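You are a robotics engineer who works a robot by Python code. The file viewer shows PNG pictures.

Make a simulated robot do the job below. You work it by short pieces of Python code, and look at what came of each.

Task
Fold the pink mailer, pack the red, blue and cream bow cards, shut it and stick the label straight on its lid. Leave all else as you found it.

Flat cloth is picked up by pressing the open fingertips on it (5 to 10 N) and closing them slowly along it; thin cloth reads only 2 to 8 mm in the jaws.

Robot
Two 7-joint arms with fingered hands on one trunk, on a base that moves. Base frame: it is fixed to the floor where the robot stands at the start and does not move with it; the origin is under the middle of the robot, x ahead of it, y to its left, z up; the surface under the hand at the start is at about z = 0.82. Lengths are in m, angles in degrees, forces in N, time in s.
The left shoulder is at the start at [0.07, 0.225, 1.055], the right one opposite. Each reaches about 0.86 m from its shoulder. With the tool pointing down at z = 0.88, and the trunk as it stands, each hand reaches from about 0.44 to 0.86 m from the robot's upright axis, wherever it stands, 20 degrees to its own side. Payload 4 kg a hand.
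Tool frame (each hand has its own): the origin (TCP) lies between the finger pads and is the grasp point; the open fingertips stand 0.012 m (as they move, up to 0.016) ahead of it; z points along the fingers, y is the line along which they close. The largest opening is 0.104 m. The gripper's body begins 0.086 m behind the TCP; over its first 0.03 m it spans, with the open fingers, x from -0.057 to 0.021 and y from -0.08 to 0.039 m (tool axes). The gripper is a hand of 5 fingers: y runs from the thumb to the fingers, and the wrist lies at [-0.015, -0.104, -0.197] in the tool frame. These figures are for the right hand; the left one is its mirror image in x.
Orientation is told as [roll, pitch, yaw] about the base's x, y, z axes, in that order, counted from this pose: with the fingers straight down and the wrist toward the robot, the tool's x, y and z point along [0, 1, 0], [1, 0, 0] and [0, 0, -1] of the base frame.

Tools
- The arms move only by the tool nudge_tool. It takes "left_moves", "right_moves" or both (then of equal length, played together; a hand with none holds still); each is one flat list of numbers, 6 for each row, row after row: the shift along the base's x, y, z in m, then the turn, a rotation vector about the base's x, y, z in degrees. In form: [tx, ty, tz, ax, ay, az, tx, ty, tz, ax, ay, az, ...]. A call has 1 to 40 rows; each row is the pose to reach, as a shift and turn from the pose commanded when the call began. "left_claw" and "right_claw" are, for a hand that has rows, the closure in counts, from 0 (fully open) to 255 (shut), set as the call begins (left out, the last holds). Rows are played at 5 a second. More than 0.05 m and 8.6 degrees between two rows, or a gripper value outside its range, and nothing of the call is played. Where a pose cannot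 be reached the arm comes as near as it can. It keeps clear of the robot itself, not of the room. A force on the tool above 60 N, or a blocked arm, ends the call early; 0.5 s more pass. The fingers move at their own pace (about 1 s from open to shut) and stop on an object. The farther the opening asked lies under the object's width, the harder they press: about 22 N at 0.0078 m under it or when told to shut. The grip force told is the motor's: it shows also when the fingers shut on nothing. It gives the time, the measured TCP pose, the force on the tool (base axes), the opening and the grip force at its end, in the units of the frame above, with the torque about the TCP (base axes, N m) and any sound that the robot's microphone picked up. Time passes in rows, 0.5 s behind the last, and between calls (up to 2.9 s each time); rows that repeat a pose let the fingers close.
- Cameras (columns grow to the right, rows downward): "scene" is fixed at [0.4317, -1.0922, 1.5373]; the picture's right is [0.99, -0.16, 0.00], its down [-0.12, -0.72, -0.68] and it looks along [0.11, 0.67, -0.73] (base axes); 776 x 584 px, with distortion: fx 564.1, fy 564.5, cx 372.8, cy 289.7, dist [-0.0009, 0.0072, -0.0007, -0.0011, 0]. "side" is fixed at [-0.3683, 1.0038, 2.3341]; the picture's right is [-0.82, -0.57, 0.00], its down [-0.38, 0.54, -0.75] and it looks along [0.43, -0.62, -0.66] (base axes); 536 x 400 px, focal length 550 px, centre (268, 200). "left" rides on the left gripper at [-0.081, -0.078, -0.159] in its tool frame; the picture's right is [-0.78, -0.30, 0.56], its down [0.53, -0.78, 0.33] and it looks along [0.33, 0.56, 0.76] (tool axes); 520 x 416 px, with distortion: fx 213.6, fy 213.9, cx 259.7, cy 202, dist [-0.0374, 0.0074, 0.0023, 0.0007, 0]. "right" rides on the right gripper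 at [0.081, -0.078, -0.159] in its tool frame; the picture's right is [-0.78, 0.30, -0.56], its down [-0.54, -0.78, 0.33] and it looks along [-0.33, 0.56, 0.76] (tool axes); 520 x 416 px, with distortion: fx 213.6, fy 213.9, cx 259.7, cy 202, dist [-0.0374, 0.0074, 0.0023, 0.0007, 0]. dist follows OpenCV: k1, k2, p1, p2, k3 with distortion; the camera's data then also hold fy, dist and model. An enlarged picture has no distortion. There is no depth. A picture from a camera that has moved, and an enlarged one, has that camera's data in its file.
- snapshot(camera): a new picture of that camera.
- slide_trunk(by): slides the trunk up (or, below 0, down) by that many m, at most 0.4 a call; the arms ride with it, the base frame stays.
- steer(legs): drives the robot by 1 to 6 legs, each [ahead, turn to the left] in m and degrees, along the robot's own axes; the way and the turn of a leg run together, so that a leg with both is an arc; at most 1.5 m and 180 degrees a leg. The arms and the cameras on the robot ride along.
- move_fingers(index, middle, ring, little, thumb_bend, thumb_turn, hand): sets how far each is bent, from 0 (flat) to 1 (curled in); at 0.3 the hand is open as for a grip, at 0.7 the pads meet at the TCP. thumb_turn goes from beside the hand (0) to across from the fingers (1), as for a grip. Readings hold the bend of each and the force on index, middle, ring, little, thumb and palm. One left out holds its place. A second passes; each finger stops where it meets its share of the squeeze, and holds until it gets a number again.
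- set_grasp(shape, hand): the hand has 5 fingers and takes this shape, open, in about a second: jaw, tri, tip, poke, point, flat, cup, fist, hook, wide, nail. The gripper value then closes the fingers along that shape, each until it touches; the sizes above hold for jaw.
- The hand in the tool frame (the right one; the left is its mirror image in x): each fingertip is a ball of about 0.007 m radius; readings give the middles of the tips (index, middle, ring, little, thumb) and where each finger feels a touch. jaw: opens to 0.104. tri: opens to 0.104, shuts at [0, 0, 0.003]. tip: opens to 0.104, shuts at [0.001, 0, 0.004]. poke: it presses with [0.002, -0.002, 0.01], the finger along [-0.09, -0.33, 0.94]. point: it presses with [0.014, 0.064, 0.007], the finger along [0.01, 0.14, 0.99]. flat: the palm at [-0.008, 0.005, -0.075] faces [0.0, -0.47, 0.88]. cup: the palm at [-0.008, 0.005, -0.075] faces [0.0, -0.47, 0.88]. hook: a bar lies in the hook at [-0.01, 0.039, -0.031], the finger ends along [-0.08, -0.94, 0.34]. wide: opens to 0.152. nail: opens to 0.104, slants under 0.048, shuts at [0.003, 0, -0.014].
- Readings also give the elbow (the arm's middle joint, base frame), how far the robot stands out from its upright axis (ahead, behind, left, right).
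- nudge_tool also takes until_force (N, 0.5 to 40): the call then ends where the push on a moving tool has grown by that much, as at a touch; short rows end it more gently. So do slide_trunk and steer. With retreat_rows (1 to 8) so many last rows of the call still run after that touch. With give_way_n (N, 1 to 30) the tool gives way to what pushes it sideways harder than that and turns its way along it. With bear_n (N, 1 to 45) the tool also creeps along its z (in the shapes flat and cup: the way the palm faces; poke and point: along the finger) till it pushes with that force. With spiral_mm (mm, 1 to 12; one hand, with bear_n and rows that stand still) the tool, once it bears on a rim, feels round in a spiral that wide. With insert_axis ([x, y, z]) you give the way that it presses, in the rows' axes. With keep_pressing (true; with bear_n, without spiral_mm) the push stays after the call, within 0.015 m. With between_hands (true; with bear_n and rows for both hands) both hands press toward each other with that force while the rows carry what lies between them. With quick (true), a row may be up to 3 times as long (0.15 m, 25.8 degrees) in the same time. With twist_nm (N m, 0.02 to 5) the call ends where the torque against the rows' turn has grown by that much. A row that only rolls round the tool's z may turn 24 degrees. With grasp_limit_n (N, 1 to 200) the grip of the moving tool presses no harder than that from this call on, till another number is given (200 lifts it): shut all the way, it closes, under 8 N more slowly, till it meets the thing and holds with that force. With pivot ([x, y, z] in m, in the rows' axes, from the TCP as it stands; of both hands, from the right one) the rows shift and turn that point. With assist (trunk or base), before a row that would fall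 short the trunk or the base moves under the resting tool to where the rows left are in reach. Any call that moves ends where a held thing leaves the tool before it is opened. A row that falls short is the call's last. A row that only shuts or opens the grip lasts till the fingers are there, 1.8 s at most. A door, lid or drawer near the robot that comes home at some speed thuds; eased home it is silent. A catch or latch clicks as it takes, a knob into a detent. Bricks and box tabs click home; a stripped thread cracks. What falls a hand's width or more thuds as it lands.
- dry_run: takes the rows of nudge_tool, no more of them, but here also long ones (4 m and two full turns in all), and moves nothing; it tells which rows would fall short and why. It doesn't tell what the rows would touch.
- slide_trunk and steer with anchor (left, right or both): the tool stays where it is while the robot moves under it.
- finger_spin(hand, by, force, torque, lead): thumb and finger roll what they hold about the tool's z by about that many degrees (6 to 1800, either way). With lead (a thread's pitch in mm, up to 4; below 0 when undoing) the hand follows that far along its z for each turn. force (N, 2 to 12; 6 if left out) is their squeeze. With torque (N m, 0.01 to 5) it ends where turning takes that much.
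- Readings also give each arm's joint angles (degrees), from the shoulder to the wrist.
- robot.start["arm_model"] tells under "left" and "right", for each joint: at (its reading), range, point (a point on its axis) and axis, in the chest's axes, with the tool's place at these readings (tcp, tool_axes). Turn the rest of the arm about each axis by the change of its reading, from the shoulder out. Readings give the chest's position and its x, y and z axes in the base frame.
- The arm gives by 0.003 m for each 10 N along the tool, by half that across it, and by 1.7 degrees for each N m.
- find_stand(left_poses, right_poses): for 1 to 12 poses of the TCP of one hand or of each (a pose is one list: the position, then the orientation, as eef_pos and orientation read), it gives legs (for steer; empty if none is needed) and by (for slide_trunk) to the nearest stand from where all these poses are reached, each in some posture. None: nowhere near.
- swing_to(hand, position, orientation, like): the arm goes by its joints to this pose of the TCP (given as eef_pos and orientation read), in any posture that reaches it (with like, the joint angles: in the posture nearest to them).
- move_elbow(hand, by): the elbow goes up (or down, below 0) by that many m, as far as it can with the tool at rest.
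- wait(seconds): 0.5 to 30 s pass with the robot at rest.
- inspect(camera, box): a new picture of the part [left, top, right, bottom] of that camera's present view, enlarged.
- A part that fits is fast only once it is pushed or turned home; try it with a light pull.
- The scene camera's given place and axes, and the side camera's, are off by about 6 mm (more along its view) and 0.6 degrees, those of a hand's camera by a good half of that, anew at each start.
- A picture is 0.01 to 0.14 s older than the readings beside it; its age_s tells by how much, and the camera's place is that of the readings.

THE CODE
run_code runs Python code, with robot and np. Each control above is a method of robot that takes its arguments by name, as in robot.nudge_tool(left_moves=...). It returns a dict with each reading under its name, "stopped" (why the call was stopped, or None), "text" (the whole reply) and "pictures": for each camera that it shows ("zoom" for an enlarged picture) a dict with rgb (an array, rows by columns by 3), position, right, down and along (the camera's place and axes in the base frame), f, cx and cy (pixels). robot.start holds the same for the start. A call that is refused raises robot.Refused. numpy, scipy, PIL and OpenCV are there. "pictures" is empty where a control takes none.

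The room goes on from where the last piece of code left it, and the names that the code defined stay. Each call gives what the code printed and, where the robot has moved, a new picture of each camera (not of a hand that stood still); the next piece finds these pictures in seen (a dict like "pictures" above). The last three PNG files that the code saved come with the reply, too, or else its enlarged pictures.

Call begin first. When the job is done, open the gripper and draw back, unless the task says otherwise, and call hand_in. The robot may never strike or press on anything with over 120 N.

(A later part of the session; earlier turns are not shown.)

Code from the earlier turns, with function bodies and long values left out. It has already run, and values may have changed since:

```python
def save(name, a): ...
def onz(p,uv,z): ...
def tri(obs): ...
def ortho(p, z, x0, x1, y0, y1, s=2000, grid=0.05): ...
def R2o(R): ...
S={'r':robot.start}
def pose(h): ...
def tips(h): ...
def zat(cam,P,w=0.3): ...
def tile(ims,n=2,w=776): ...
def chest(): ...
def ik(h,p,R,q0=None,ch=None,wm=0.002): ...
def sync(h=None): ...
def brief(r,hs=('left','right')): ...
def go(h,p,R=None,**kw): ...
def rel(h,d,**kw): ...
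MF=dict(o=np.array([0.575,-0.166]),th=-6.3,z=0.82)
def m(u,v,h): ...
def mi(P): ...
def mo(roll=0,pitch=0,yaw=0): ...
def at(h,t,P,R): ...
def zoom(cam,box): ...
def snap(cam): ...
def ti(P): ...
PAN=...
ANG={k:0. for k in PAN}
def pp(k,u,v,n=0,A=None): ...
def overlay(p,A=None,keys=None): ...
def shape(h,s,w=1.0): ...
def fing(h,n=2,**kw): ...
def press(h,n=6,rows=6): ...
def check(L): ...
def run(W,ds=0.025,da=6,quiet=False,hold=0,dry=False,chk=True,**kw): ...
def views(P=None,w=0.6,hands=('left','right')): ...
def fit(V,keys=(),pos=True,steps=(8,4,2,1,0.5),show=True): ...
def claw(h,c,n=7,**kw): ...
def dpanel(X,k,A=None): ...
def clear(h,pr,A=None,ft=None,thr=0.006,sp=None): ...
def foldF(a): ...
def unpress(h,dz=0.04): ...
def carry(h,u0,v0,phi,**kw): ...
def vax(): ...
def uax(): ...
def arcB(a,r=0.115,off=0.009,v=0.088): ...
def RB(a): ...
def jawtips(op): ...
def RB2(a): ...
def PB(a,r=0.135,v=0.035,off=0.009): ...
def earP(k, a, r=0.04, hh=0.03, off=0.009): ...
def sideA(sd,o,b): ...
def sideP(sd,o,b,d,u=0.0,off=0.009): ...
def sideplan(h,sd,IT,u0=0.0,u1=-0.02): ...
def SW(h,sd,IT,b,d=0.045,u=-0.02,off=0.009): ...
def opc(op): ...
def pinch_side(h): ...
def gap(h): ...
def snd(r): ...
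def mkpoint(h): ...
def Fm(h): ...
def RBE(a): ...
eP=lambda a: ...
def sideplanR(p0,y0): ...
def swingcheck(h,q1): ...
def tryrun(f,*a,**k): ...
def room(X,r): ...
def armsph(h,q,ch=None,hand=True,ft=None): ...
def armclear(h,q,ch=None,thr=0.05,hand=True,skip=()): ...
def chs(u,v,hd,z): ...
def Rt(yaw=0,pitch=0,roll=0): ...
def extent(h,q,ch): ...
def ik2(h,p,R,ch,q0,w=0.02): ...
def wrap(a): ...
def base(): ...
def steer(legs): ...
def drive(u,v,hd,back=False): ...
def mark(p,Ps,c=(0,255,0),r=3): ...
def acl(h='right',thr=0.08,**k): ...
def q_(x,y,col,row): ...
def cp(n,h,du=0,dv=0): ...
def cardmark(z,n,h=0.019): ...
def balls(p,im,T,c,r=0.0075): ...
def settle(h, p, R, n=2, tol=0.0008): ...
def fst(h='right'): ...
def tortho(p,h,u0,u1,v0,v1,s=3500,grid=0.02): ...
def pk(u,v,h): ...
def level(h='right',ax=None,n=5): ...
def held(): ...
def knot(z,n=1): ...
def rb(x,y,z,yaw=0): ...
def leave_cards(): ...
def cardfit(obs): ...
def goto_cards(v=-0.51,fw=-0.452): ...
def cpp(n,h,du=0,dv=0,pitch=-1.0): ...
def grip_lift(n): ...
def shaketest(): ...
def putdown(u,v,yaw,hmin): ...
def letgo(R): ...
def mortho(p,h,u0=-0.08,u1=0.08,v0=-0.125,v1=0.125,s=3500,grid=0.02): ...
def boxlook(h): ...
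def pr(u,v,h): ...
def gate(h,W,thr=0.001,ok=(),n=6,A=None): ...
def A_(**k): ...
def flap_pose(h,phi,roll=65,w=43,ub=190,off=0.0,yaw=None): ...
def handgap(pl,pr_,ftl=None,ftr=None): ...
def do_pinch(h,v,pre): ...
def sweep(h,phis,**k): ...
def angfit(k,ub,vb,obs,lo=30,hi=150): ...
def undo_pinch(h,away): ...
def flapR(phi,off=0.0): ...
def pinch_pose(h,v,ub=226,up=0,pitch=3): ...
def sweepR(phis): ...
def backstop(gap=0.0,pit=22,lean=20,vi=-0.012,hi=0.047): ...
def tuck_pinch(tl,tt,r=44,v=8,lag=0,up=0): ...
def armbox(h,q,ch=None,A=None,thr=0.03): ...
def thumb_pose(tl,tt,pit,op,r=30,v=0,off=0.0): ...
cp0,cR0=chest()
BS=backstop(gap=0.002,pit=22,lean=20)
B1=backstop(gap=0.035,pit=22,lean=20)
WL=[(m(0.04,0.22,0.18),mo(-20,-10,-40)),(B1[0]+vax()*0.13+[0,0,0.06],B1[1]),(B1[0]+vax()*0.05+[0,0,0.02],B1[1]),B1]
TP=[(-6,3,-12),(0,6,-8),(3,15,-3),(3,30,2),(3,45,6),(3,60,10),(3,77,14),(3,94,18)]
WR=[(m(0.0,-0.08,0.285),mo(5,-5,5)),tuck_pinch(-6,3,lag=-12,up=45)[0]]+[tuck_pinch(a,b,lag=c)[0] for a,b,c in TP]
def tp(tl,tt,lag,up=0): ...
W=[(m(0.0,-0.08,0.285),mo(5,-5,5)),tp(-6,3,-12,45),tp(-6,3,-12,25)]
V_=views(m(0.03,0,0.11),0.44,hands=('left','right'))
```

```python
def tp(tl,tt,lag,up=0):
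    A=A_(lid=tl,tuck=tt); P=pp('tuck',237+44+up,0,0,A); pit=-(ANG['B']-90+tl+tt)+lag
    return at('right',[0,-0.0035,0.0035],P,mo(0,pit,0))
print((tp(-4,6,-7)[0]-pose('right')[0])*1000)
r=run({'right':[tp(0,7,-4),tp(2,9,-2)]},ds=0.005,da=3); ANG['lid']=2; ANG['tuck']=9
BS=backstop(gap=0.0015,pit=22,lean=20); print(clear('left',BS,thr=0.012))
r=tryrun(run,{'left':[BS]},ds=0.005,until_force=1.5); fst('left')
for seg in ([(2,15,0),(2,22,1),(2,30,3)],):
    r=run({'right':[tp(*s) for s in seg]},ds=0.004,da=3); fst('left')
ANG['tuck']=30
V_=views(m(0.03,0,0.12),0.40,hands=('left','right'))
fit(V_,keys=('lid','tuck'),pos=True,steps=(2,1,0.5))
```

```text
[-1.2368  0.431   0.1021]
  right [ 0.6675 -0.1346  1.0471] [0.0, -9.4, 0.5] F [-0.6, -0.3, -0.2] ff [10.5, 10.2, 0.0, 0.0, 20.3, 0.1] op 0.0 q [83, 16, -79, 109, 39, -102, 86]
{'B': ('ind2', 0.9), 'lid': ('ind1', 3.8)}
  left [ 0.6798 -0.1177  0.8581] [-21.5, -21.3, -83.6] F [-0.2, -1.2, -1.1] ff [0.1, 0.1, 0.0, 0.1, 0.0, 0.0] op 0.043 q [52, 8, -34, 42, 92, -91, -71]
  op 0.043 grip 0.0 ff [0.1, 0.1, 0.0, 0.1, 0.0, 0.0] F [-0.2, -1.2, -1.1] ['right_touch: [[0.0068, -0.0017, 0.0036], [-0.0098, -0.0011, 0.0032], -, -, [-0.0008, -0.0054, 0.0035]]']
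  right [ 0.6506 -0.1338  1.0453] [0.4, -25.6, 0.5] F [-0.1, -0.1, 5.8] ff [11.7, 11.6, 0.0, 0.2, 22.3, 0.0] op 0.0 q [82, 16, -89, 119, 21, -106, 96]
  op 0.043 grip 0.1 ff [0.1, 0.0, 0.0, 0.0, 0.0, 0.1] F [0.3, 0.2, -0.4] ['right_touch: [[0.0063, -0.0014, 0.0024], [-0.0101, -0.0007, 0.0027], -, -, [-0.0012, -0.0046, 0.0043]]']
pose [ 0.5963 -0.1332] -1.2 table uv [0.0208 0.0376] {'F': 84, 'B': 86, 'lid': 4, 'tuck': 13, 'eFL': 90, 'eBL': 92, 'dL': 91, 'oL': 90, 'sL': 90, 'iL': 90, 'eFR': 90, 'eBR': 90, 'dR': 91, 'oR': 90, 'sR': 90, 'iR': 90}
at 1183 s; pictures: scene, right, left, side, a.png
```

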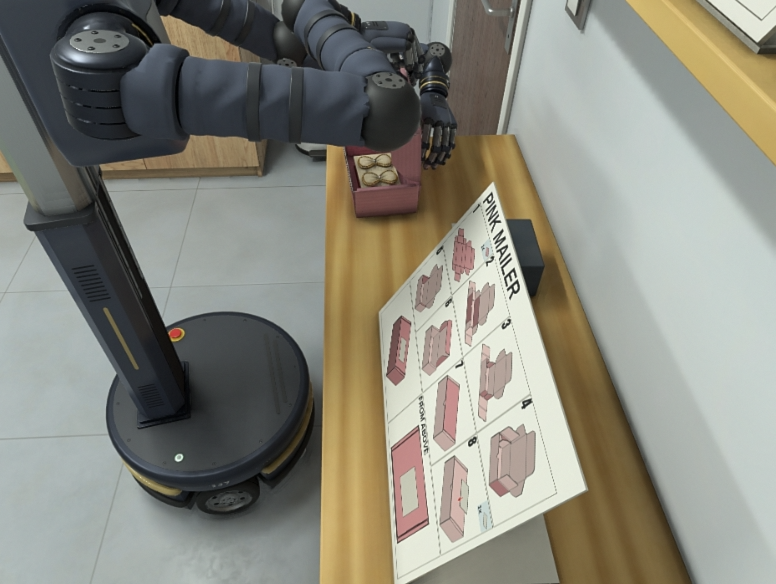

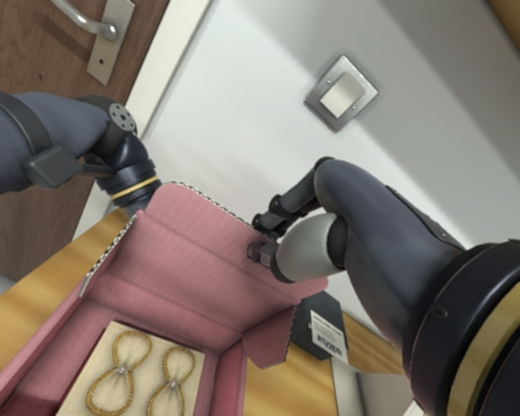

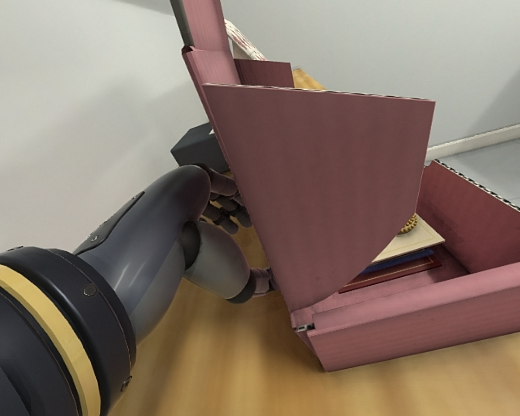

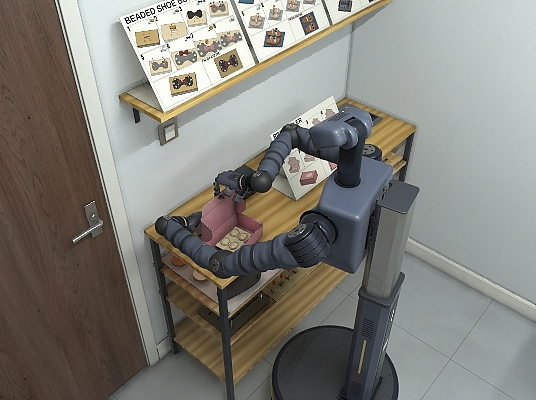

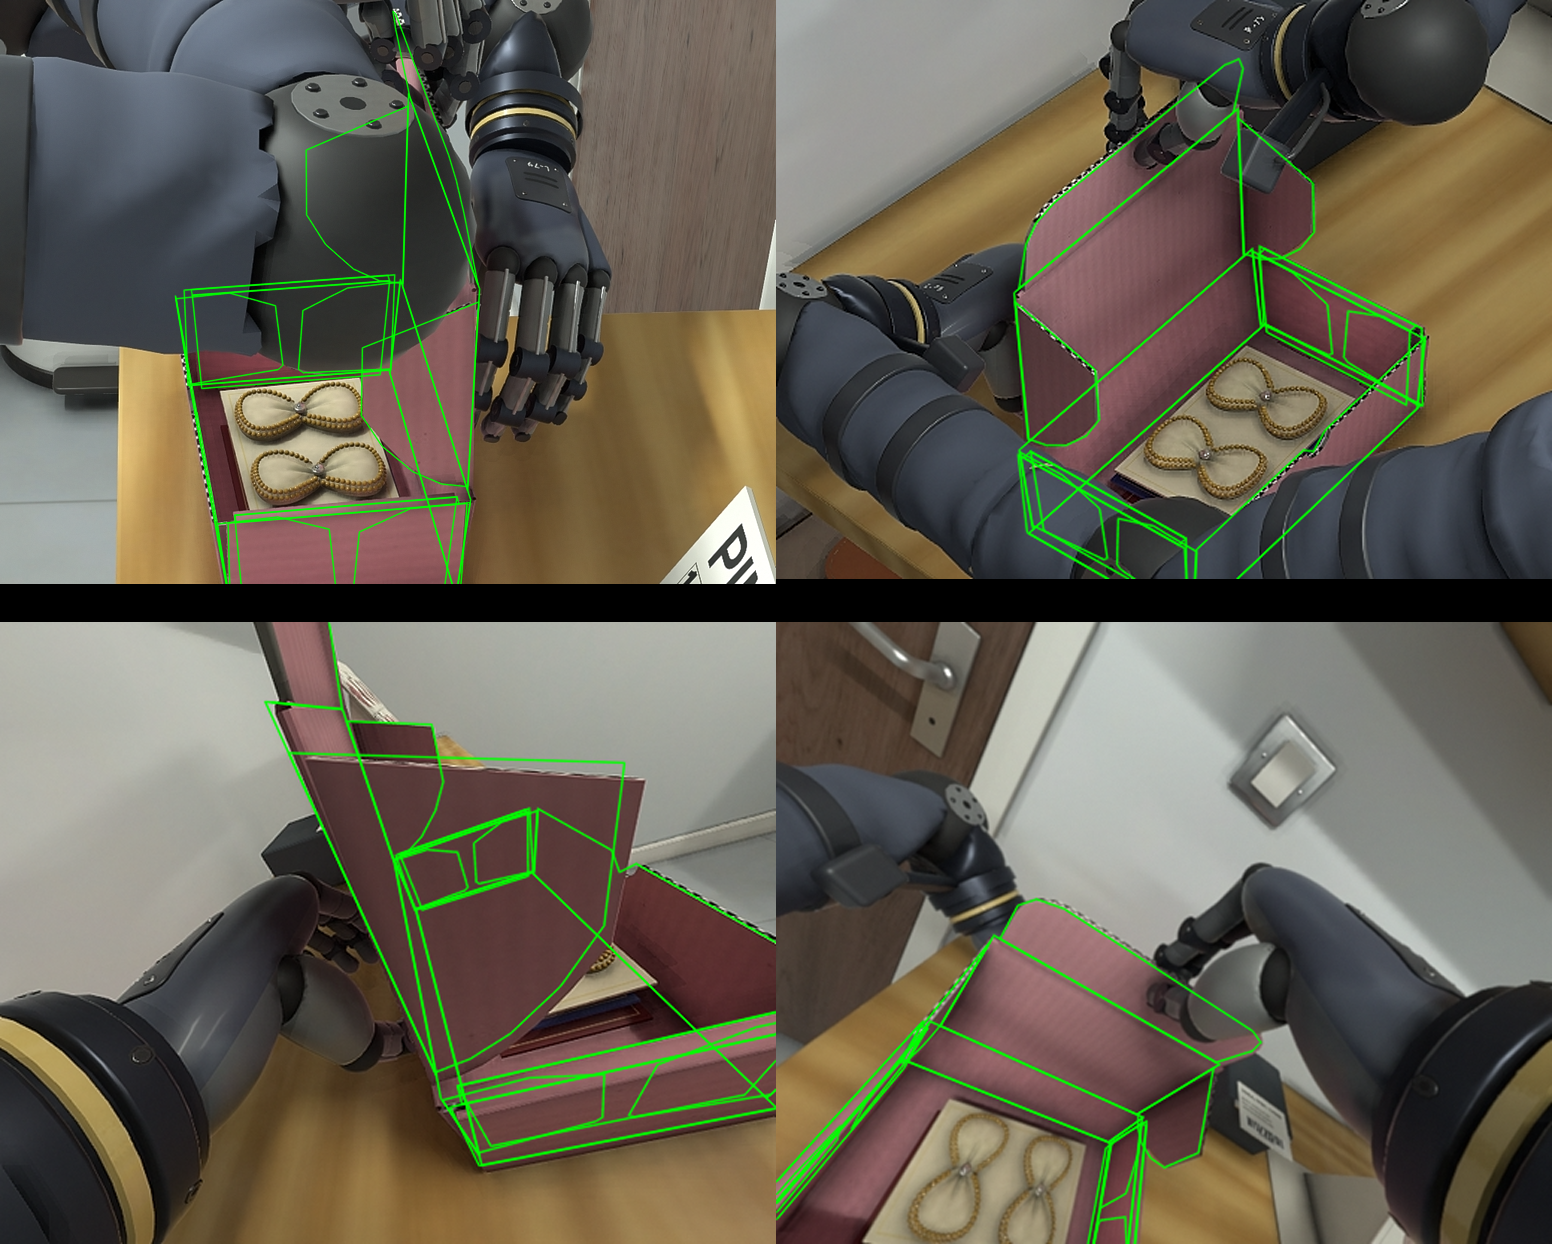

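```python
import inspect as _i, time
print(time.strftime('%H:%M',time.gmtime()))
print(MF, ANG)
brief()
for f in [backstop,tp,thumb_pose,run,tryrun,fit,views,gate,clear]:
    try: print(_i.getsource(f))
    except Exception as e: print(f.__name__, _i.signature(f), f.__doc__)
```

```text
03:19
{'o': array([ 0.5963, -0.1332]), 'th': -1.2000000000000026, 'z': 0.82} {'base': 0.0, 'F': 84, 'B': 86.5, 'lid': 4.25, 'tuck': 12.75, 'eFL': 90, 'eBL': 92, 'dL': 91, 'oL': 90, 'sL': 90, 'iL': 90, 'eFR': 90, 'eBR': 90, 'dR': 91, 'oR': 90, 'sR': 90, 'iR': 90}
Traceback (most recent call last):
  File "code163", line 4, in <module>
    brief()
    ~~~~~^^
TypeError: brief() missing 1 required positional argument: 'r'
at 1183 s; pictures: none, as the robot has not moved
```

```python
brief(S['r'])
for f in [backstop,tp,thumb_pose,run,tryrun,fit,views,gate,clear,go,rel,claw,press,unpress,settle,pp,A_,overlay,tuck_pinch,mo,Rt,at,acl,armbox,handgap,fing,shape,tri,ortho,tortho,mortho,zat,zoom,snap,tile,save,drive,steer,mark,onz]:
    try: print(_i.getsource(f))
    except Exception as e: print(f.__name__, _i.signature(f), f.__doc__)
print(PAN)
```

```text
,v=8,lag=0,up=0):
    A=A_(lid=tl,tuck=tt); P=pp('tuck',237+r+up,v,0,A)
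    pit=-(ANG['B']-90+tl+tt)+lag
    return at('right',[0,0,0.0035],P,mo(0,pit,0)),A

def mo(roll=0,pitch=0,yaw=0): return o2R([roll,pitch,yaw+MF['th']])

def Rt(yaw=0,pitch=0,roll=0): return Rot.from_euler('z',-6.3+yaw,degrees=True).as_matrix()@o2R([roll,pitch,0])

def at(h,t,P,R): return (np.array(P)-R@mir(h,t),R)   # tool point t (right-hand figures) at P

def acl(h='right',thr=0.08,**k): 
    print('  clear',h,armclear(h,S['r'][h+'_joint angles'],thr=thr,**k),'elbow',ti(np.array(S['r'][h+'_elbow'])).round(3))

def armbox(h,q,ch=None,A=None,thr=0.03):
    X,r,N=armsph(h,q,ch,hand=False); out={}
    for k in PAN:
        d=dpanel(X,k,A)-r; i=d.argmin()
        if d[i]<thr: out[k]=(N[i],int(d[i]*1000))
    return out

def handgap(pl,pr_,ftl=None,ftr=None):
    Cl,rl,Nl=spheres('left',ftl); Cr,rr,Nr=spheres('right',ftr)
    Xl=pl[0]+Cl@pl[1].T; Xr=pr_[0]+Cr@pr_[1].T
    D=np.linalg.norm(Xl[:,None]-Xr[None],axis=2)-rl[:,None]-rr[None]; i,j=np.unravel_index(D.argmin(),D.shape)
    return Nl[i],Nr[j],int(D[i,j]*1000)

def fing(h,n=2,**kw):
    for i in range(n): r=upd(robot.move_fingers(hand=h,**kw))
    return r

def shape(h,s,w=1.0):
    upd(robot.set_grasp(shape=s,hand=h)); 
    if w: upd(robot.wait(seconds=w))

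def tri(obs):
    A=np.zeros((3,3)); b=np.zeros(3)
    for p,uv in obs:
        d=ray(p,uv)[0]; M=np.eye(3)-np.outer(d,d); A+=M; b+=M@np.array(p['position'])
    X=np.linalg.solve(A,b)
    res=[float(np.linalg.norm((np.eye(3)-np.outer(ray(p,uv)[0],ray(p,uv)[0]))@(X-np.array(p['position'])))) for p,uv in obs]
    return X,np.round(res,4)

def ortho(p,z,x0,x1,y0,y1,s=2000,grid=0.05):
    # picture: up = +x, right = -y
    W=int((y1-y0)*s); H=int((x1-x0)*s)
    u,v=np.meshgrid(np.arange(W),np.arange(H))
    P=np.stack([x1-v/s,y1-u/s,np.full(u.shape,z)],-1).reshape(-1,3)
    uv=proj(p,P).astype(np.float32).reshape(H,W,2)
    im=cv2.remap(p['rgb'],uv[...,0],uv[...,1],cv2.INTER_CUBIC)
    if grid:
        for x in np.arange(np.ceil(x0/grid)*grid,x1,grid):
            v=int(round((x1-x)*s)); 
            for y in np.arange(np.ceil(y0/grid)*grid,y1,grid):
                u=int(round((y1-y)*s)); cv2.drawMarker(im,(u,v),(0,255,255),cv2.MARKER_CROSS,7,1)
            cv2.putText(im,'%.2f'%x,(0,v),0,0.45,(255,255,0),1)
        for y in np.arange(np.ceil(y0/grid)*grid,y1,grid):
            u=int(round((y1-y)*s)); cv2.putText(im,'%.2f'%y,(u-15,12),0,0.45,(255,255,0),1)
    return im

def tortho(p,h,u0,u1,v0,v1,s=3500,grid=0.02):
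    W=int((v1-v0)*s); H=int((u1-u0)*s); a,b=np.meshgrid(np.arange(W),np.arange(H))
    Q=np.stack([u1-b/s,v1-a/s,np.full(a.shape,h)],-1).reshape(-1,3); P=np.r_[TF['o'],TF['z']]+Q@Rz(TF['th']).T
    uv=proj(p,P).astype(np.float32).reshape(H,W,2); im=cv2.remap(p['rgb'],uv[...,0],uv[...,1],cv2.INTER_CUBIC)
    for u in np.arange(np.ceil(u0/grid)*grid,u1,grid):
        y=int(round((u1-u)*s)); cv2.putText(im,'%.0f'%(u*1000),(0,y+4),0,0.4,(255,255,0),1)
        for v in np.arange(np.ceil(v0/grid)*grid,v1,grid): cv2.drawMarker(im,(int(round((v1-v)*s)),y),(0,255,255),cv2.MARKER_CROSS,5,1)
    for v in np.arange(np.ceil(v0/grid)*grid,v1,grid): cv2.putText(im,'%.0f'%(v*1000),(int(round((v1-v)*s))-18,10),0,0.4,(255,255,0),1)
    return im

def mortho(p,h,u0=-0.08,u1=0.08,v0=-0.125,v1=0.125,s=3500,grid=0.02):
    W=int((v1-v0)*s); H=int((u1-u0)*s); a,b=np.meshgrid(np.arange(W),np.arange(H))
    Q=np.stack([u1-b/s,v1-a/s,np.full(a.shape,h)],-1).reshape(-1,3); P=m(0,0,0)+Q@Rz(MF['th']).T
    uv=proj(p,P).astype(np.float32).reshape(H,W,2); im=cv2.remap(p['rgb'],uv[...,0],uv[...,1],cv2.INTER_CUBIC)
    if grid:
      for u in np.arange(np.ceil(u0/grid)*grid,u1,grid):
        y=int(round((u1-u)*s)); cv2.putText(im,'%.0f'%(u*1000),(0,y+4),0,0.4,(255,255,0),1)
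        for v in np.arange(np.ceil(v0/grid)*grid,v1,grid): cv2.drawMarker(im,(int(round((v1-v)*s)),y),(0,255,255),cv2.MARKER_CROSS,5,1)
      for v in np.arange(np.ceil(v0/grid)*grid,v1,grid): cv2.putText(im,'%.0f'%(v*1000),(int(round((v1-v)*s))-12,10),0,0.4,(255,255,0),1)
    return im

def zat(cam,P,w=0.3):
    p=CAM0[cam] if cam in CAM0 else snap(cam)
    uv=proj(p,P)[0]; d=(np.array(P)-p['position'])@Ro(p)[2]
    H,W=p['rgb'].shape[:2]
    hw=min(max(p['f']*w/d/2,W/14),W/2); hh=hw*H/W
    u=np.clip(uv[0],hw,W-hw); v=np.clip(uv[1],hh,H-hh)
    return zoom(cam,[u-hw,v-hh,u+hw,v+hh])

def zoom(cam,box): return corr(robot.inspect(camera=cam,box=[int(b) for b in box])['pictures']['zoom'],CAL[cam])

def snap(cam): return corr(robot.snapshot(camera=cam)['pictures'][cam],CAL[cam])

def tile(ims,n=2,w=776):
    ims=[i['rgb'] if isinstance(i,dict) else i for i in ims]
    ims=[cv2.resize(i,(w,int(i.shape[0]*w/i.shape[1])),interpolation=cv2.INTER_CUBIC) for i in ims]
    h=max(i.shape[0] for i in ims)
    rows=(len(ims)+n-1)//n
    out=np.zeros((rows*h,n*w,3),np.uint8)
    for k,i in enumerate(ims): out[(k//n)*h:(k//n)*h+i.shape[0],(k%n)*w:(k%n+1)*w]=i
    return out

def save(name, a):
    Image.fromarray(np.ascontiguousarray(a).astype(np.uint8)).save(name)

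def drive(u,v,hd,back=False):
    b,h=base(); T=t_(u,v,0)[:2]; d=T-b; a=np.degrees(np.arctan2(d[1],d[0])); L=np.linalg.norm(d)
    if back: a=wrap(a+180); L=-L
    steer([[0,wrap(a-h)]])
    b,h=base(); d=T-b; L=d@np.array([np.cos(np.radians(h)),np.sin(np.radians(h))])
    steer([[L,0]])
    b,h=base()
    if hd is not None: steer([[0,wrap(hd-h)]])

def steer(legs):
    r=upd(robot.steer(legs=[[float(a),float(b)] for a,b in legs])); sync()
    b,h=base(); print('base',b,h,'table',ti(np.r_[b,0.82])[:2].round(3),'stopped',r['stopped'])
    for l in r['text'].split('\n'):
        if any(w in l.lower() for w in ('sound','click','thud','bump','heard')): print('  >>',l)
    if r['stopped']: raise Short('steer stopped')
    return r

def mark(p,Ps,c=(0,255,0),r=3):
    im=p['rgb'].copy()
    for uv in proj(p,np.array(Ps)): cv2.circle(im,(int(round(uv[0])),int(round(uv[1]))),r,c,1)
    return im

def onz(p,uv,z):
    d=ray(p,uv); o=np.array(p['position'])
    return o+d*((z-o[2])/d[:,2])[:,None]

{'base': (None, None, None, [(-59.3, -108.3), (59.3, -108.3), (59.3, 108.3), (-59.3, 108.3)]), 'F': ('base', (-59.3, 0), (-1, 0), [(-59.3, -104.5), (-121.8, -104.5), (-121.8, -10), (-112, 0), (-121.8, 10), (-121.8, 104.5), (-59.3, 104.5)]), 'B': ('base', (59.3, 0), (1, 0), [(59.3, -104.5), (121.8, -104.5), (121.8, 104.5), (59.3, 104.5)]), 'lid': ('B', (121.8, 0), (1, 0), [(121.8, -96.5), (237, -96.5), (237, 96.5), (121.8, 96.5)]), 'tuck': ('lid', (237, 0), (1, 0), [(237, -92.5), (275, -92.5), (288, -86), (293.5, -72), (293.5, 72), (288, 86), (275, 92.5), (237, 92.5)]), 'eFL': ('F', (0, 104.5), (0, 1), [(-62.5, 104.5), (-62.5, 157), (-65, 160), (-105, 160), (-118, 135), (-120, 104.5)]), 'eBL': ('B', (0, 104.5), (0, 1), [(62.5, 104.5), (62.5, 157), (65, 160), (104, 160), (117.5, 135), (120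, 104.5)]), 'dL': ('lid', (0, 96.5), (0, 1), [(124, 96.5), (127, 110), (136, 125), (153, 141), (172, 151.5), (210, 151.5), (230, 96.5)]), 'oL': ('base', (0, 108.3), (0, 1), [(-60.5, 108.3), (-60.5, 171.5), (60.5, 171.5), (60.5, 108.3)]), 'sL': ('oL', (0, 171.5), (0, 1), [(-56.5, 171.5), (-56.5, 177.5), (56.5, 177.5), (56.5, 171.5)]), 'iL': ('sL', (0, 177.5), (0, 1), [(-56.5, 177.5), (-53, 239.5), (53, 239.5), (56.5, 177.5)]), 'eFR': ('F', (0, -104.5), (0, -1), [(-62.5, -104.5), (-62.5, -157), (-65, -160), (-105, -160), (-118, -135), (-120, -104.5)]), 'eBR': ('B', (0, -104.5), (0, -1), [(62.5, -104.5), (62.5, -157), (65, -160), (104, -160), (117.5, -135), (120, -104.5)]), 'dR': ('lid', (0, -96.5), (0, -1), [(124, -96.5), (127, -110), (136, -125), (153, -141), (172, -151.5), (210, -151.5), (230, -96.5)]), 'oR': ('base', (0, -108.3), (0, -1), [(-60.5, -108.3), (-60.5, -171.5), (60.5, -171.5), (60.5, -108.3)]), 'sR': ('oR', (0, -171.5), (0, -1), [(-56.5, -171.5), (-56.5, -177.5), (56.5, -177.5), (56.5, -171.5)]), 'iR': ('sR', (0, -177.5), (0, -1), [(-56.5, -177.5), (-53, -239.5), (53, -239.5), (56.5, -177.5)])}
at 1183 s; pictures: none, as the robot has not moved
```

```python
brief(S['r'])
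```

```text
left [ 0.6797 -0.1177  0.8584] [-21.6, -21.3, -83.7] F [0.3, 0.2, -0.4] ff [0.1, 0.0, 0.0, 0.0, 0.0, 0.1] op 0.043 q [52, 8, -35, 42, 94, -91, -71]
  right [ 0.6506 -0.1338  1.0453] [0.4, -25.6, 0.5] F [-0.1, -0.1, 5.8] ff [11.7, 11.6, 0.0, 0.2, 22.3, 0.0] op 0.0 q [82, 16, -89, 119, 21, -106, 96]
at 1183 s; pictures: none, as the robot has not moved
```

```python
V=views(m(0.04,0,0.10),0.55)
save('a.png',tile([overlay(p) for p in V],2))
save('b.png',tile(V,2))
print((mi(tips('left'))*1000).round() if True else '')
```

```text
[[ 81. -11.  48.]
 [ 95. -12.  42.]
 [113. -11.  40.]
 [132.  -8.  46.]
 [ 78.  44.  25.]]
at 1183 s; pictures: a.png, b.png
```

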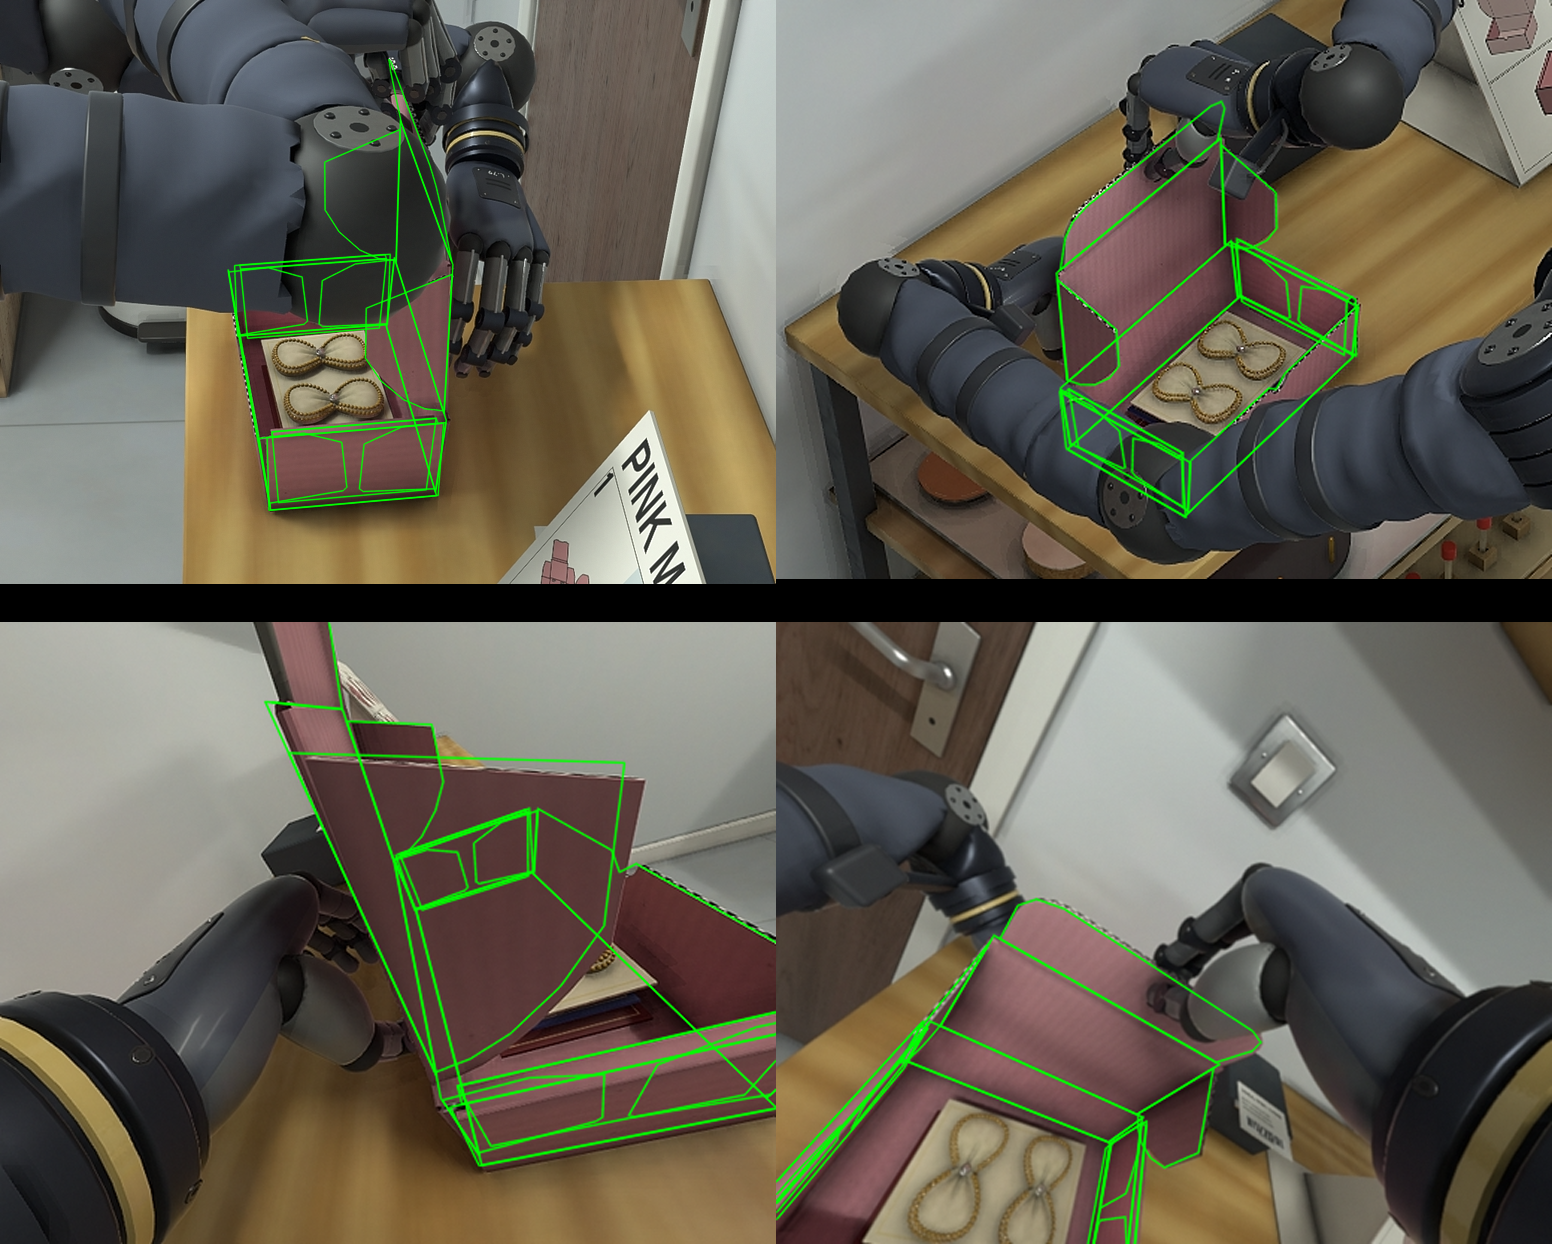

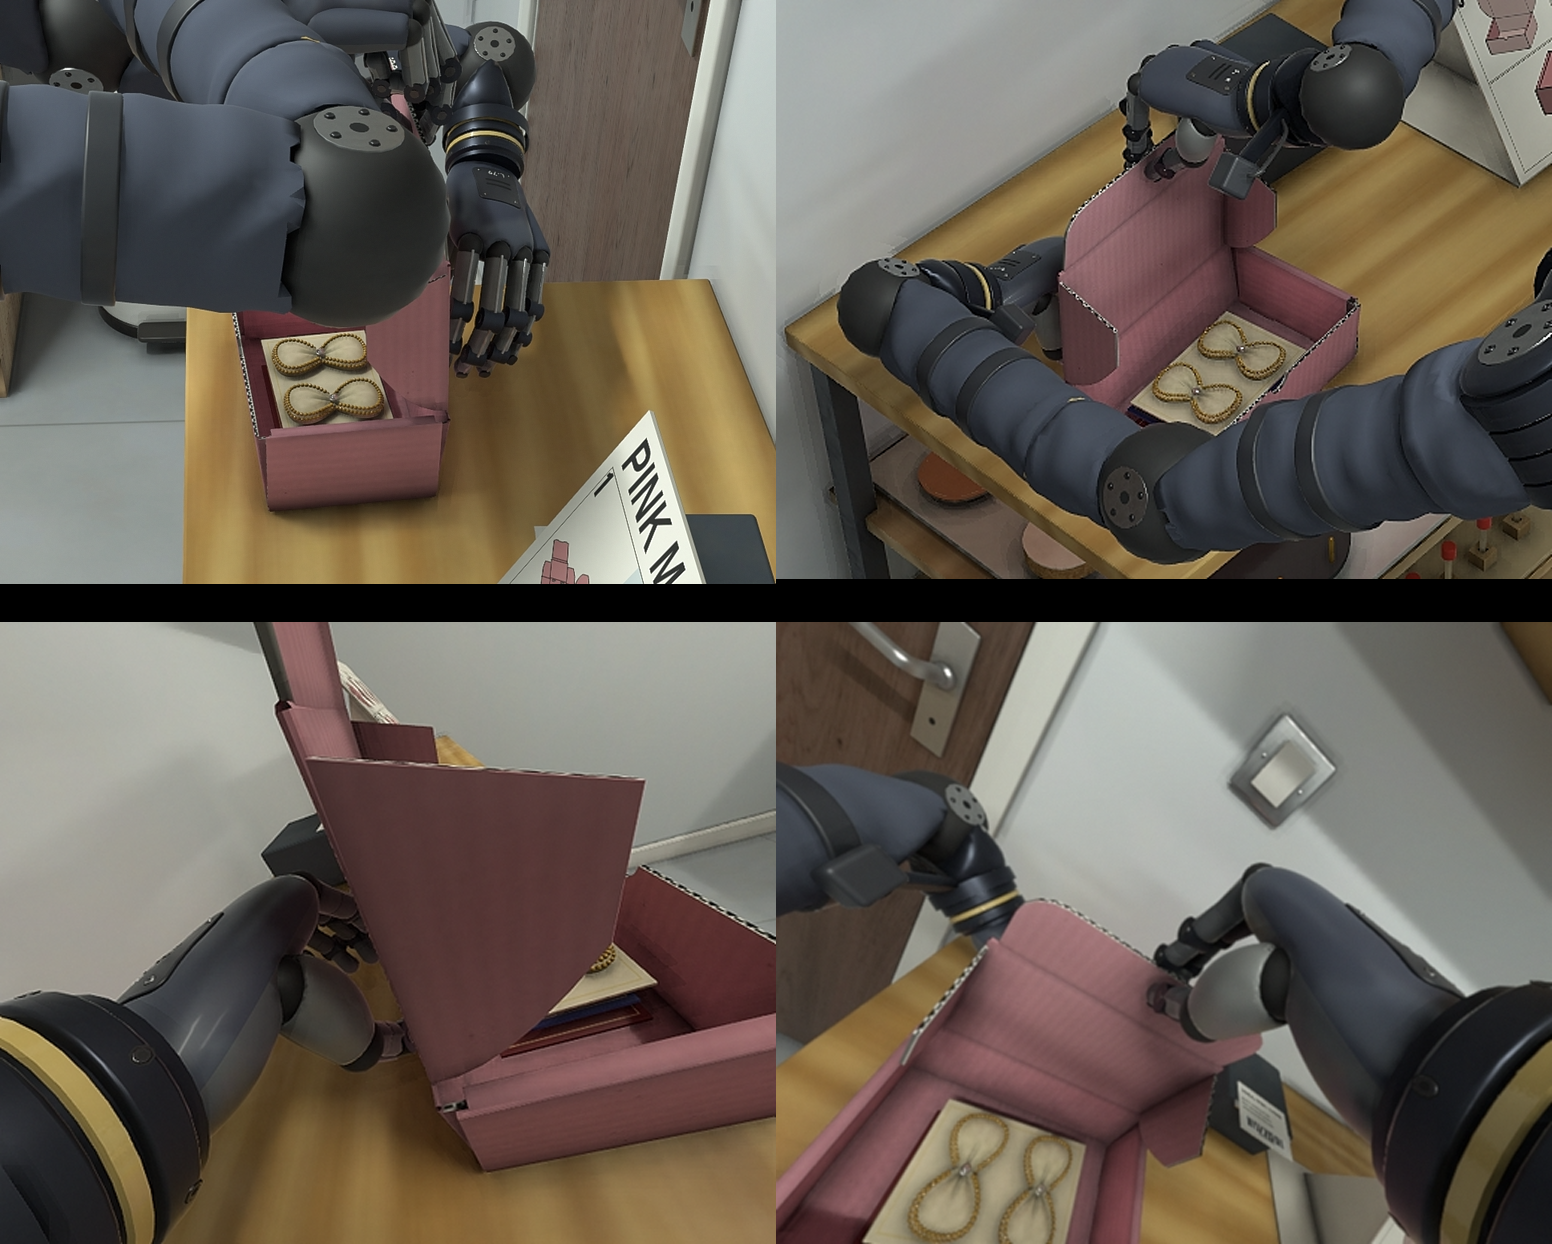

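```python
sync()
BS=backstop(gap=0.002,pit=22,lean=20)
print((mi(BS[0])*1000).round(), R2o(BS[1]), (mi(pose('left')[0])*1000).round())
print(clear('left',BS,thr=0.012))
print(handgap(BS,pose('right')))
for a in [(2,30,3),(3,45,6),(3,60,10),(3,77,14),(3,94,18)]:
    q=tp(*a); print(a,(mi(q[0])*1000).round(),np.round(R2o(q[1])),handgap(BS,q),clear('right',q,A=A_(lid=a[0],tuck=a[1]),thr=0.004))
print((mi(pose('right')[0])*1000).round())
```

```text
[76. 16. 38.] [-21.5398 -21.4597 -85.6432] [83. 17. 38.]
{'B': ('ind2', 1.4), 'lid': ('ind1', 4.2)}
('palm', 'ind2', 87)
(2, 30, 3) [ 47.   0. 223.] [  0. -25.  -1.] ('palm', 'ind2', 88) {'tuck': ('thumb2', -3.7)}
(3, 45, 6) [ 34.   0. 216.] [  0. -38.  -1.] ('palm', 'ind2', 88) {'tuck': ('thumb2', -3.7)}
(3, 60, 10) [ 26.   0. 207.] [ -0. -50.  -1.] ('palm', 'thumb2', 86) {'tuck': ('thumb2', -3.8)}
(3, 77, 14) [ 20.   0. 195.] [  0. -62.  -1.] ('palm', 'thumb2', 80) {'tuck': ('thumb2', -4.7)}
(3, 94, 18) [ 18.  -0. 181.] [ -0. -76.  -1.] ('palm', 'thumb2', 73) {'tuck': ('thumb2', -5.5)}
[ 54.   1. 225.]
at 1183 s; pictures: none, as the robot has not moved
```

```python
r=go('left',*BS,ds=0.003,until_force=1.5)
r=run({'right':[tp(2,30,3),tp(3,45,6)]},ds=0.004,da=3,until_force=14)
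V=views(m(0.04,0,0.10),0.55)
ANG['tuck']=42
fit(V,('lid','tuck'),steps=(4,2,1,0.5))
brief(S['r'])
```

```text
left [ 0.672  -0.1188  0.8572] [-21.6, -21.6, -85.6] F [0.3, -0.8, 0.5] ff [0.5, 0.1, 0.0, 0.0, 0.0, 0.0] op 0.043 q [51, 9, -35, 43, 94, -92, -72]
  off right 0.0064 0.3
  right [ 0.6281 -0.1348  1.0419] [0.1, -38.7, -1.1] F [-2.5, -0.5, 13.3] ff [12.5, 14.2, 0.0, 0.0, 23.1, 0.0] op 0.0 q [85, 11, -101, 122, 9, -116, 106]
pose [ 0.5953 -0.1327] -1.0 table uv [0.0197 0.038 ] {'F': 84, 'B': 86, 'lid': 9, 'tuck': 22, 'eFL': 90, 'eBL': 92, 'dL': 91, 'oL': 90, 'sL': 90, 'iL': 90, 'eFR': 90, 'eBR': 90, 'dR': 91, 'oR': 90, 'sR': 90, 'iR': 90}
  left [ 0.6716 -0.1187  0.8577] [-21.7, -21.4, -85.5] F [2.0, -1.4, -0.5] ff [1.0, 0.0, 0.0, 0.0, 0.1, 0.0] op 0.0455 q [51, 9, -35, 44, 94, -92, -71]
  right [ 0.6281 -0.1348  1.0419] [0.1, -38.7, -1.1] F [-2.5, -0.5, 13.3] ff [12.5, 14.2, 0.0, 0.0, 23.1, 0.0] op 0.0 q [85, 11, -101, 122, 9, -116, 106]
at 1186 s; pictures: scene, right, left, side, a.png
```

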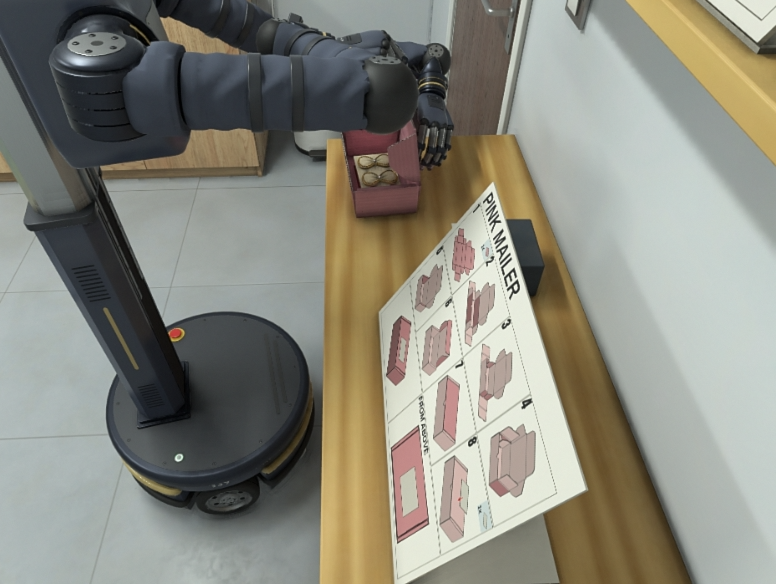

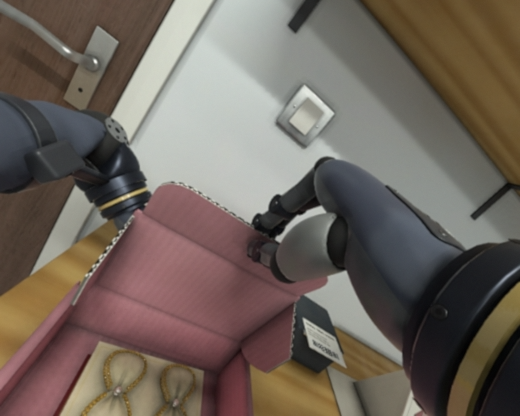

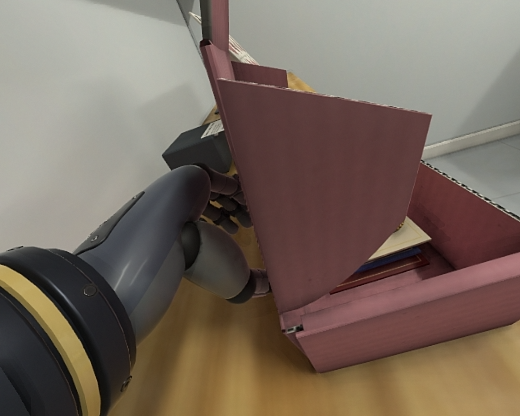

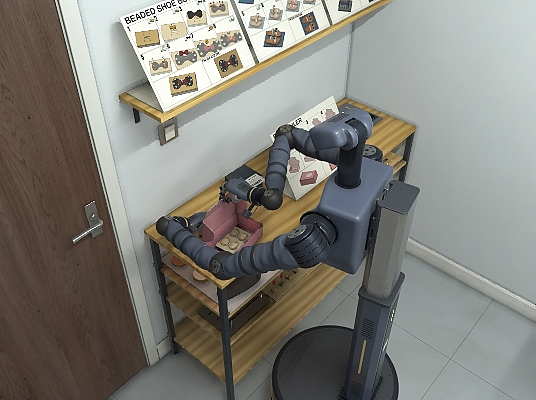

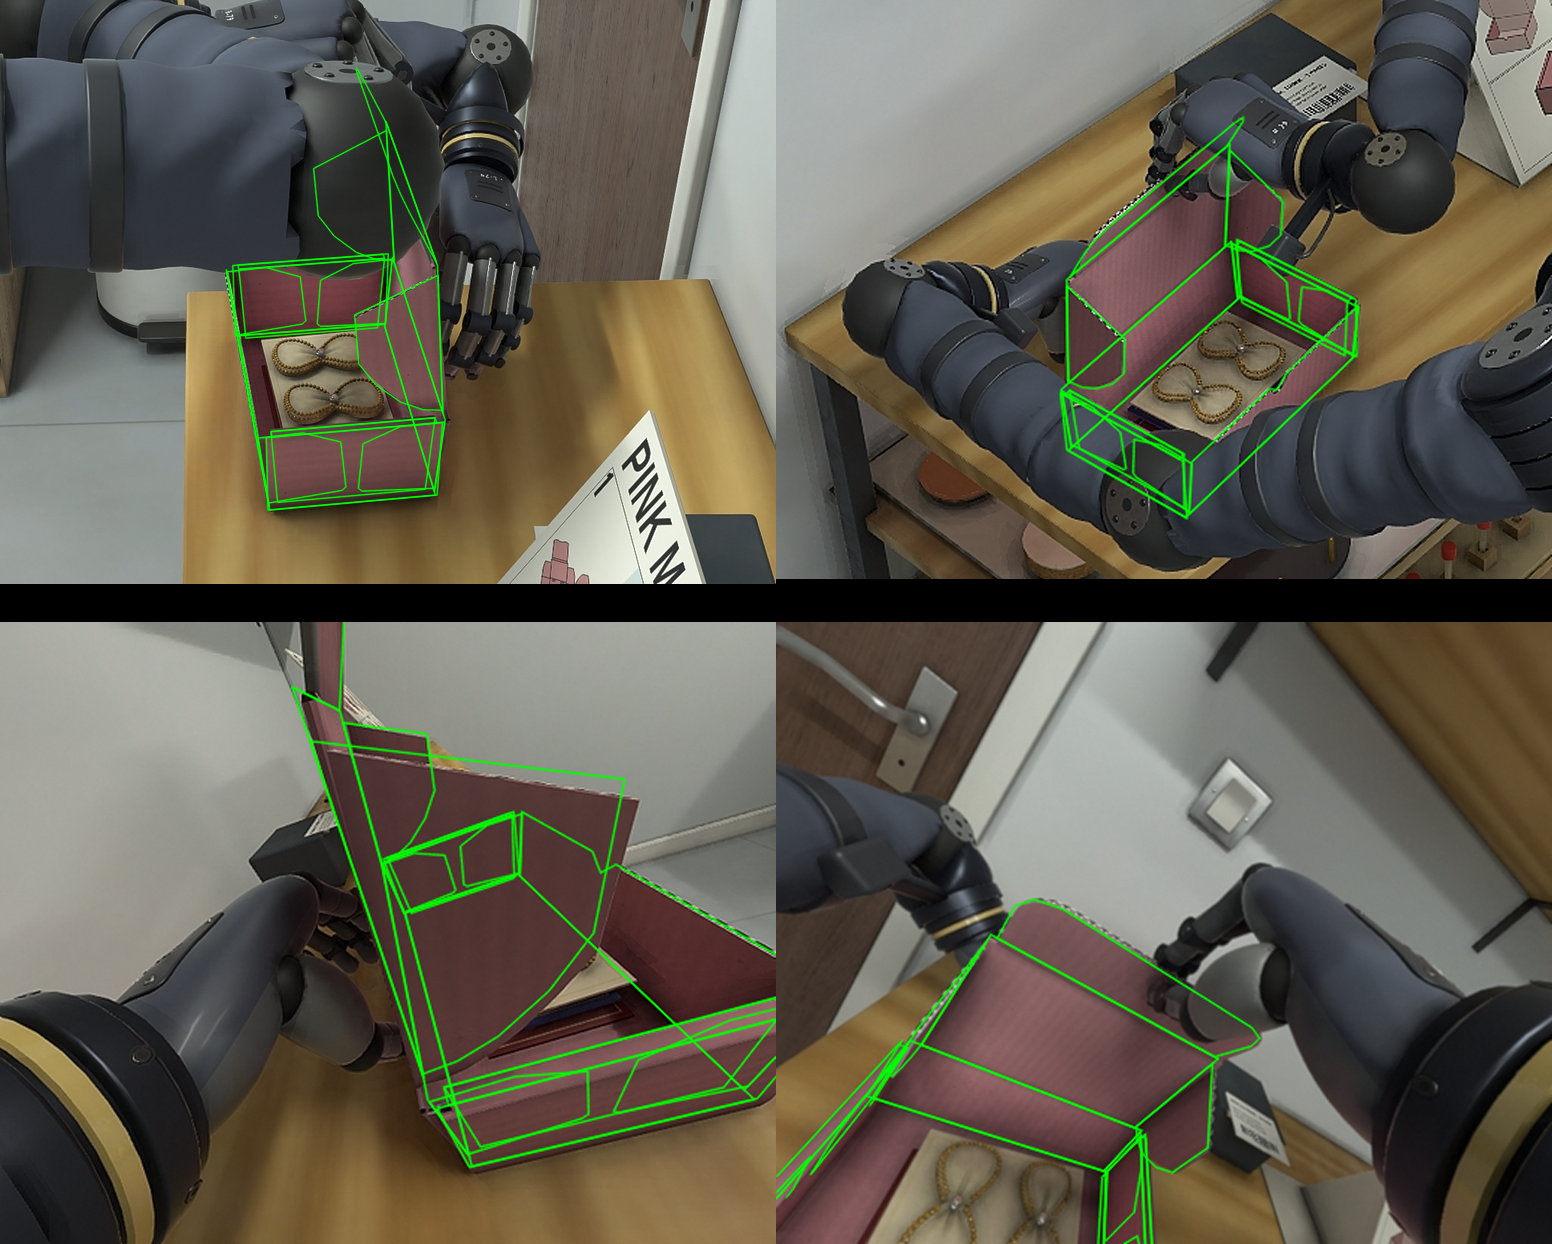

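```python
r=run({'right':[tp(5,58,10)]},ds=0.003,da=2.5,until_force=8)
V=views(m(0.04,0,0.10),0.55)
ANG['tuck']=42
fit(V,('lid','tuck'),steps=(4,2,1,0.5))
brief(S['r']); acl('right',0.03); print(armbox('right',S['r']['right_joint angles']))
```

```text
off right 0.0055 0.6
  right [ 0.6145 -0.1358  1.0309] [-0.2, -50.0, -1.1] F [-2.8, -0.8, 14.0] ff [17.4, 13.4, 0.0, 0.1, 23.8, 0.0] op 0.0 q [108, -8, -130, 122, 29, -116, 144]
pose [ 0.5958 -0.1317] -1.2 table uv [0.0201 0.039 ] {'F': 84, 'B': 86, 'lid': 10, 'tuck': 37, 'eFL': 90, 'eBL': 92, 'dL': 91, 'oL': 90, 'sL': 90, 'iL': 90, 'eFR': 90, 'eBR': 90, 'dR': 91, 'oR': 90, 'sR': 90, 'iR': 90}
  left [ 0.6719 -0.1191  0.8577] [-21.7, -21.4, -85.5] F [2.0, -0.4, -1.3] ff [1.5, 0.0, 0.0, 0.0, 0.0, 0.1] op 0.0455 q [51, 8, -35, 43, 93, -92, -72]
  right [ 0.6145 -0.1358  1.0309] [-0.2, -50.0, -1.1] F [-2.8, -0.8, 14.0] ff [17.4, 13.4, 0.0, 0.1, 23.8, 0.0] op 0.0 q [108, -8, -130, 122, 29, -116, 144]
  clear right {} elbow [-0.027 -0.155  0.478]
{}
at 1188 s; pictures: scene, right, side, a.png
```

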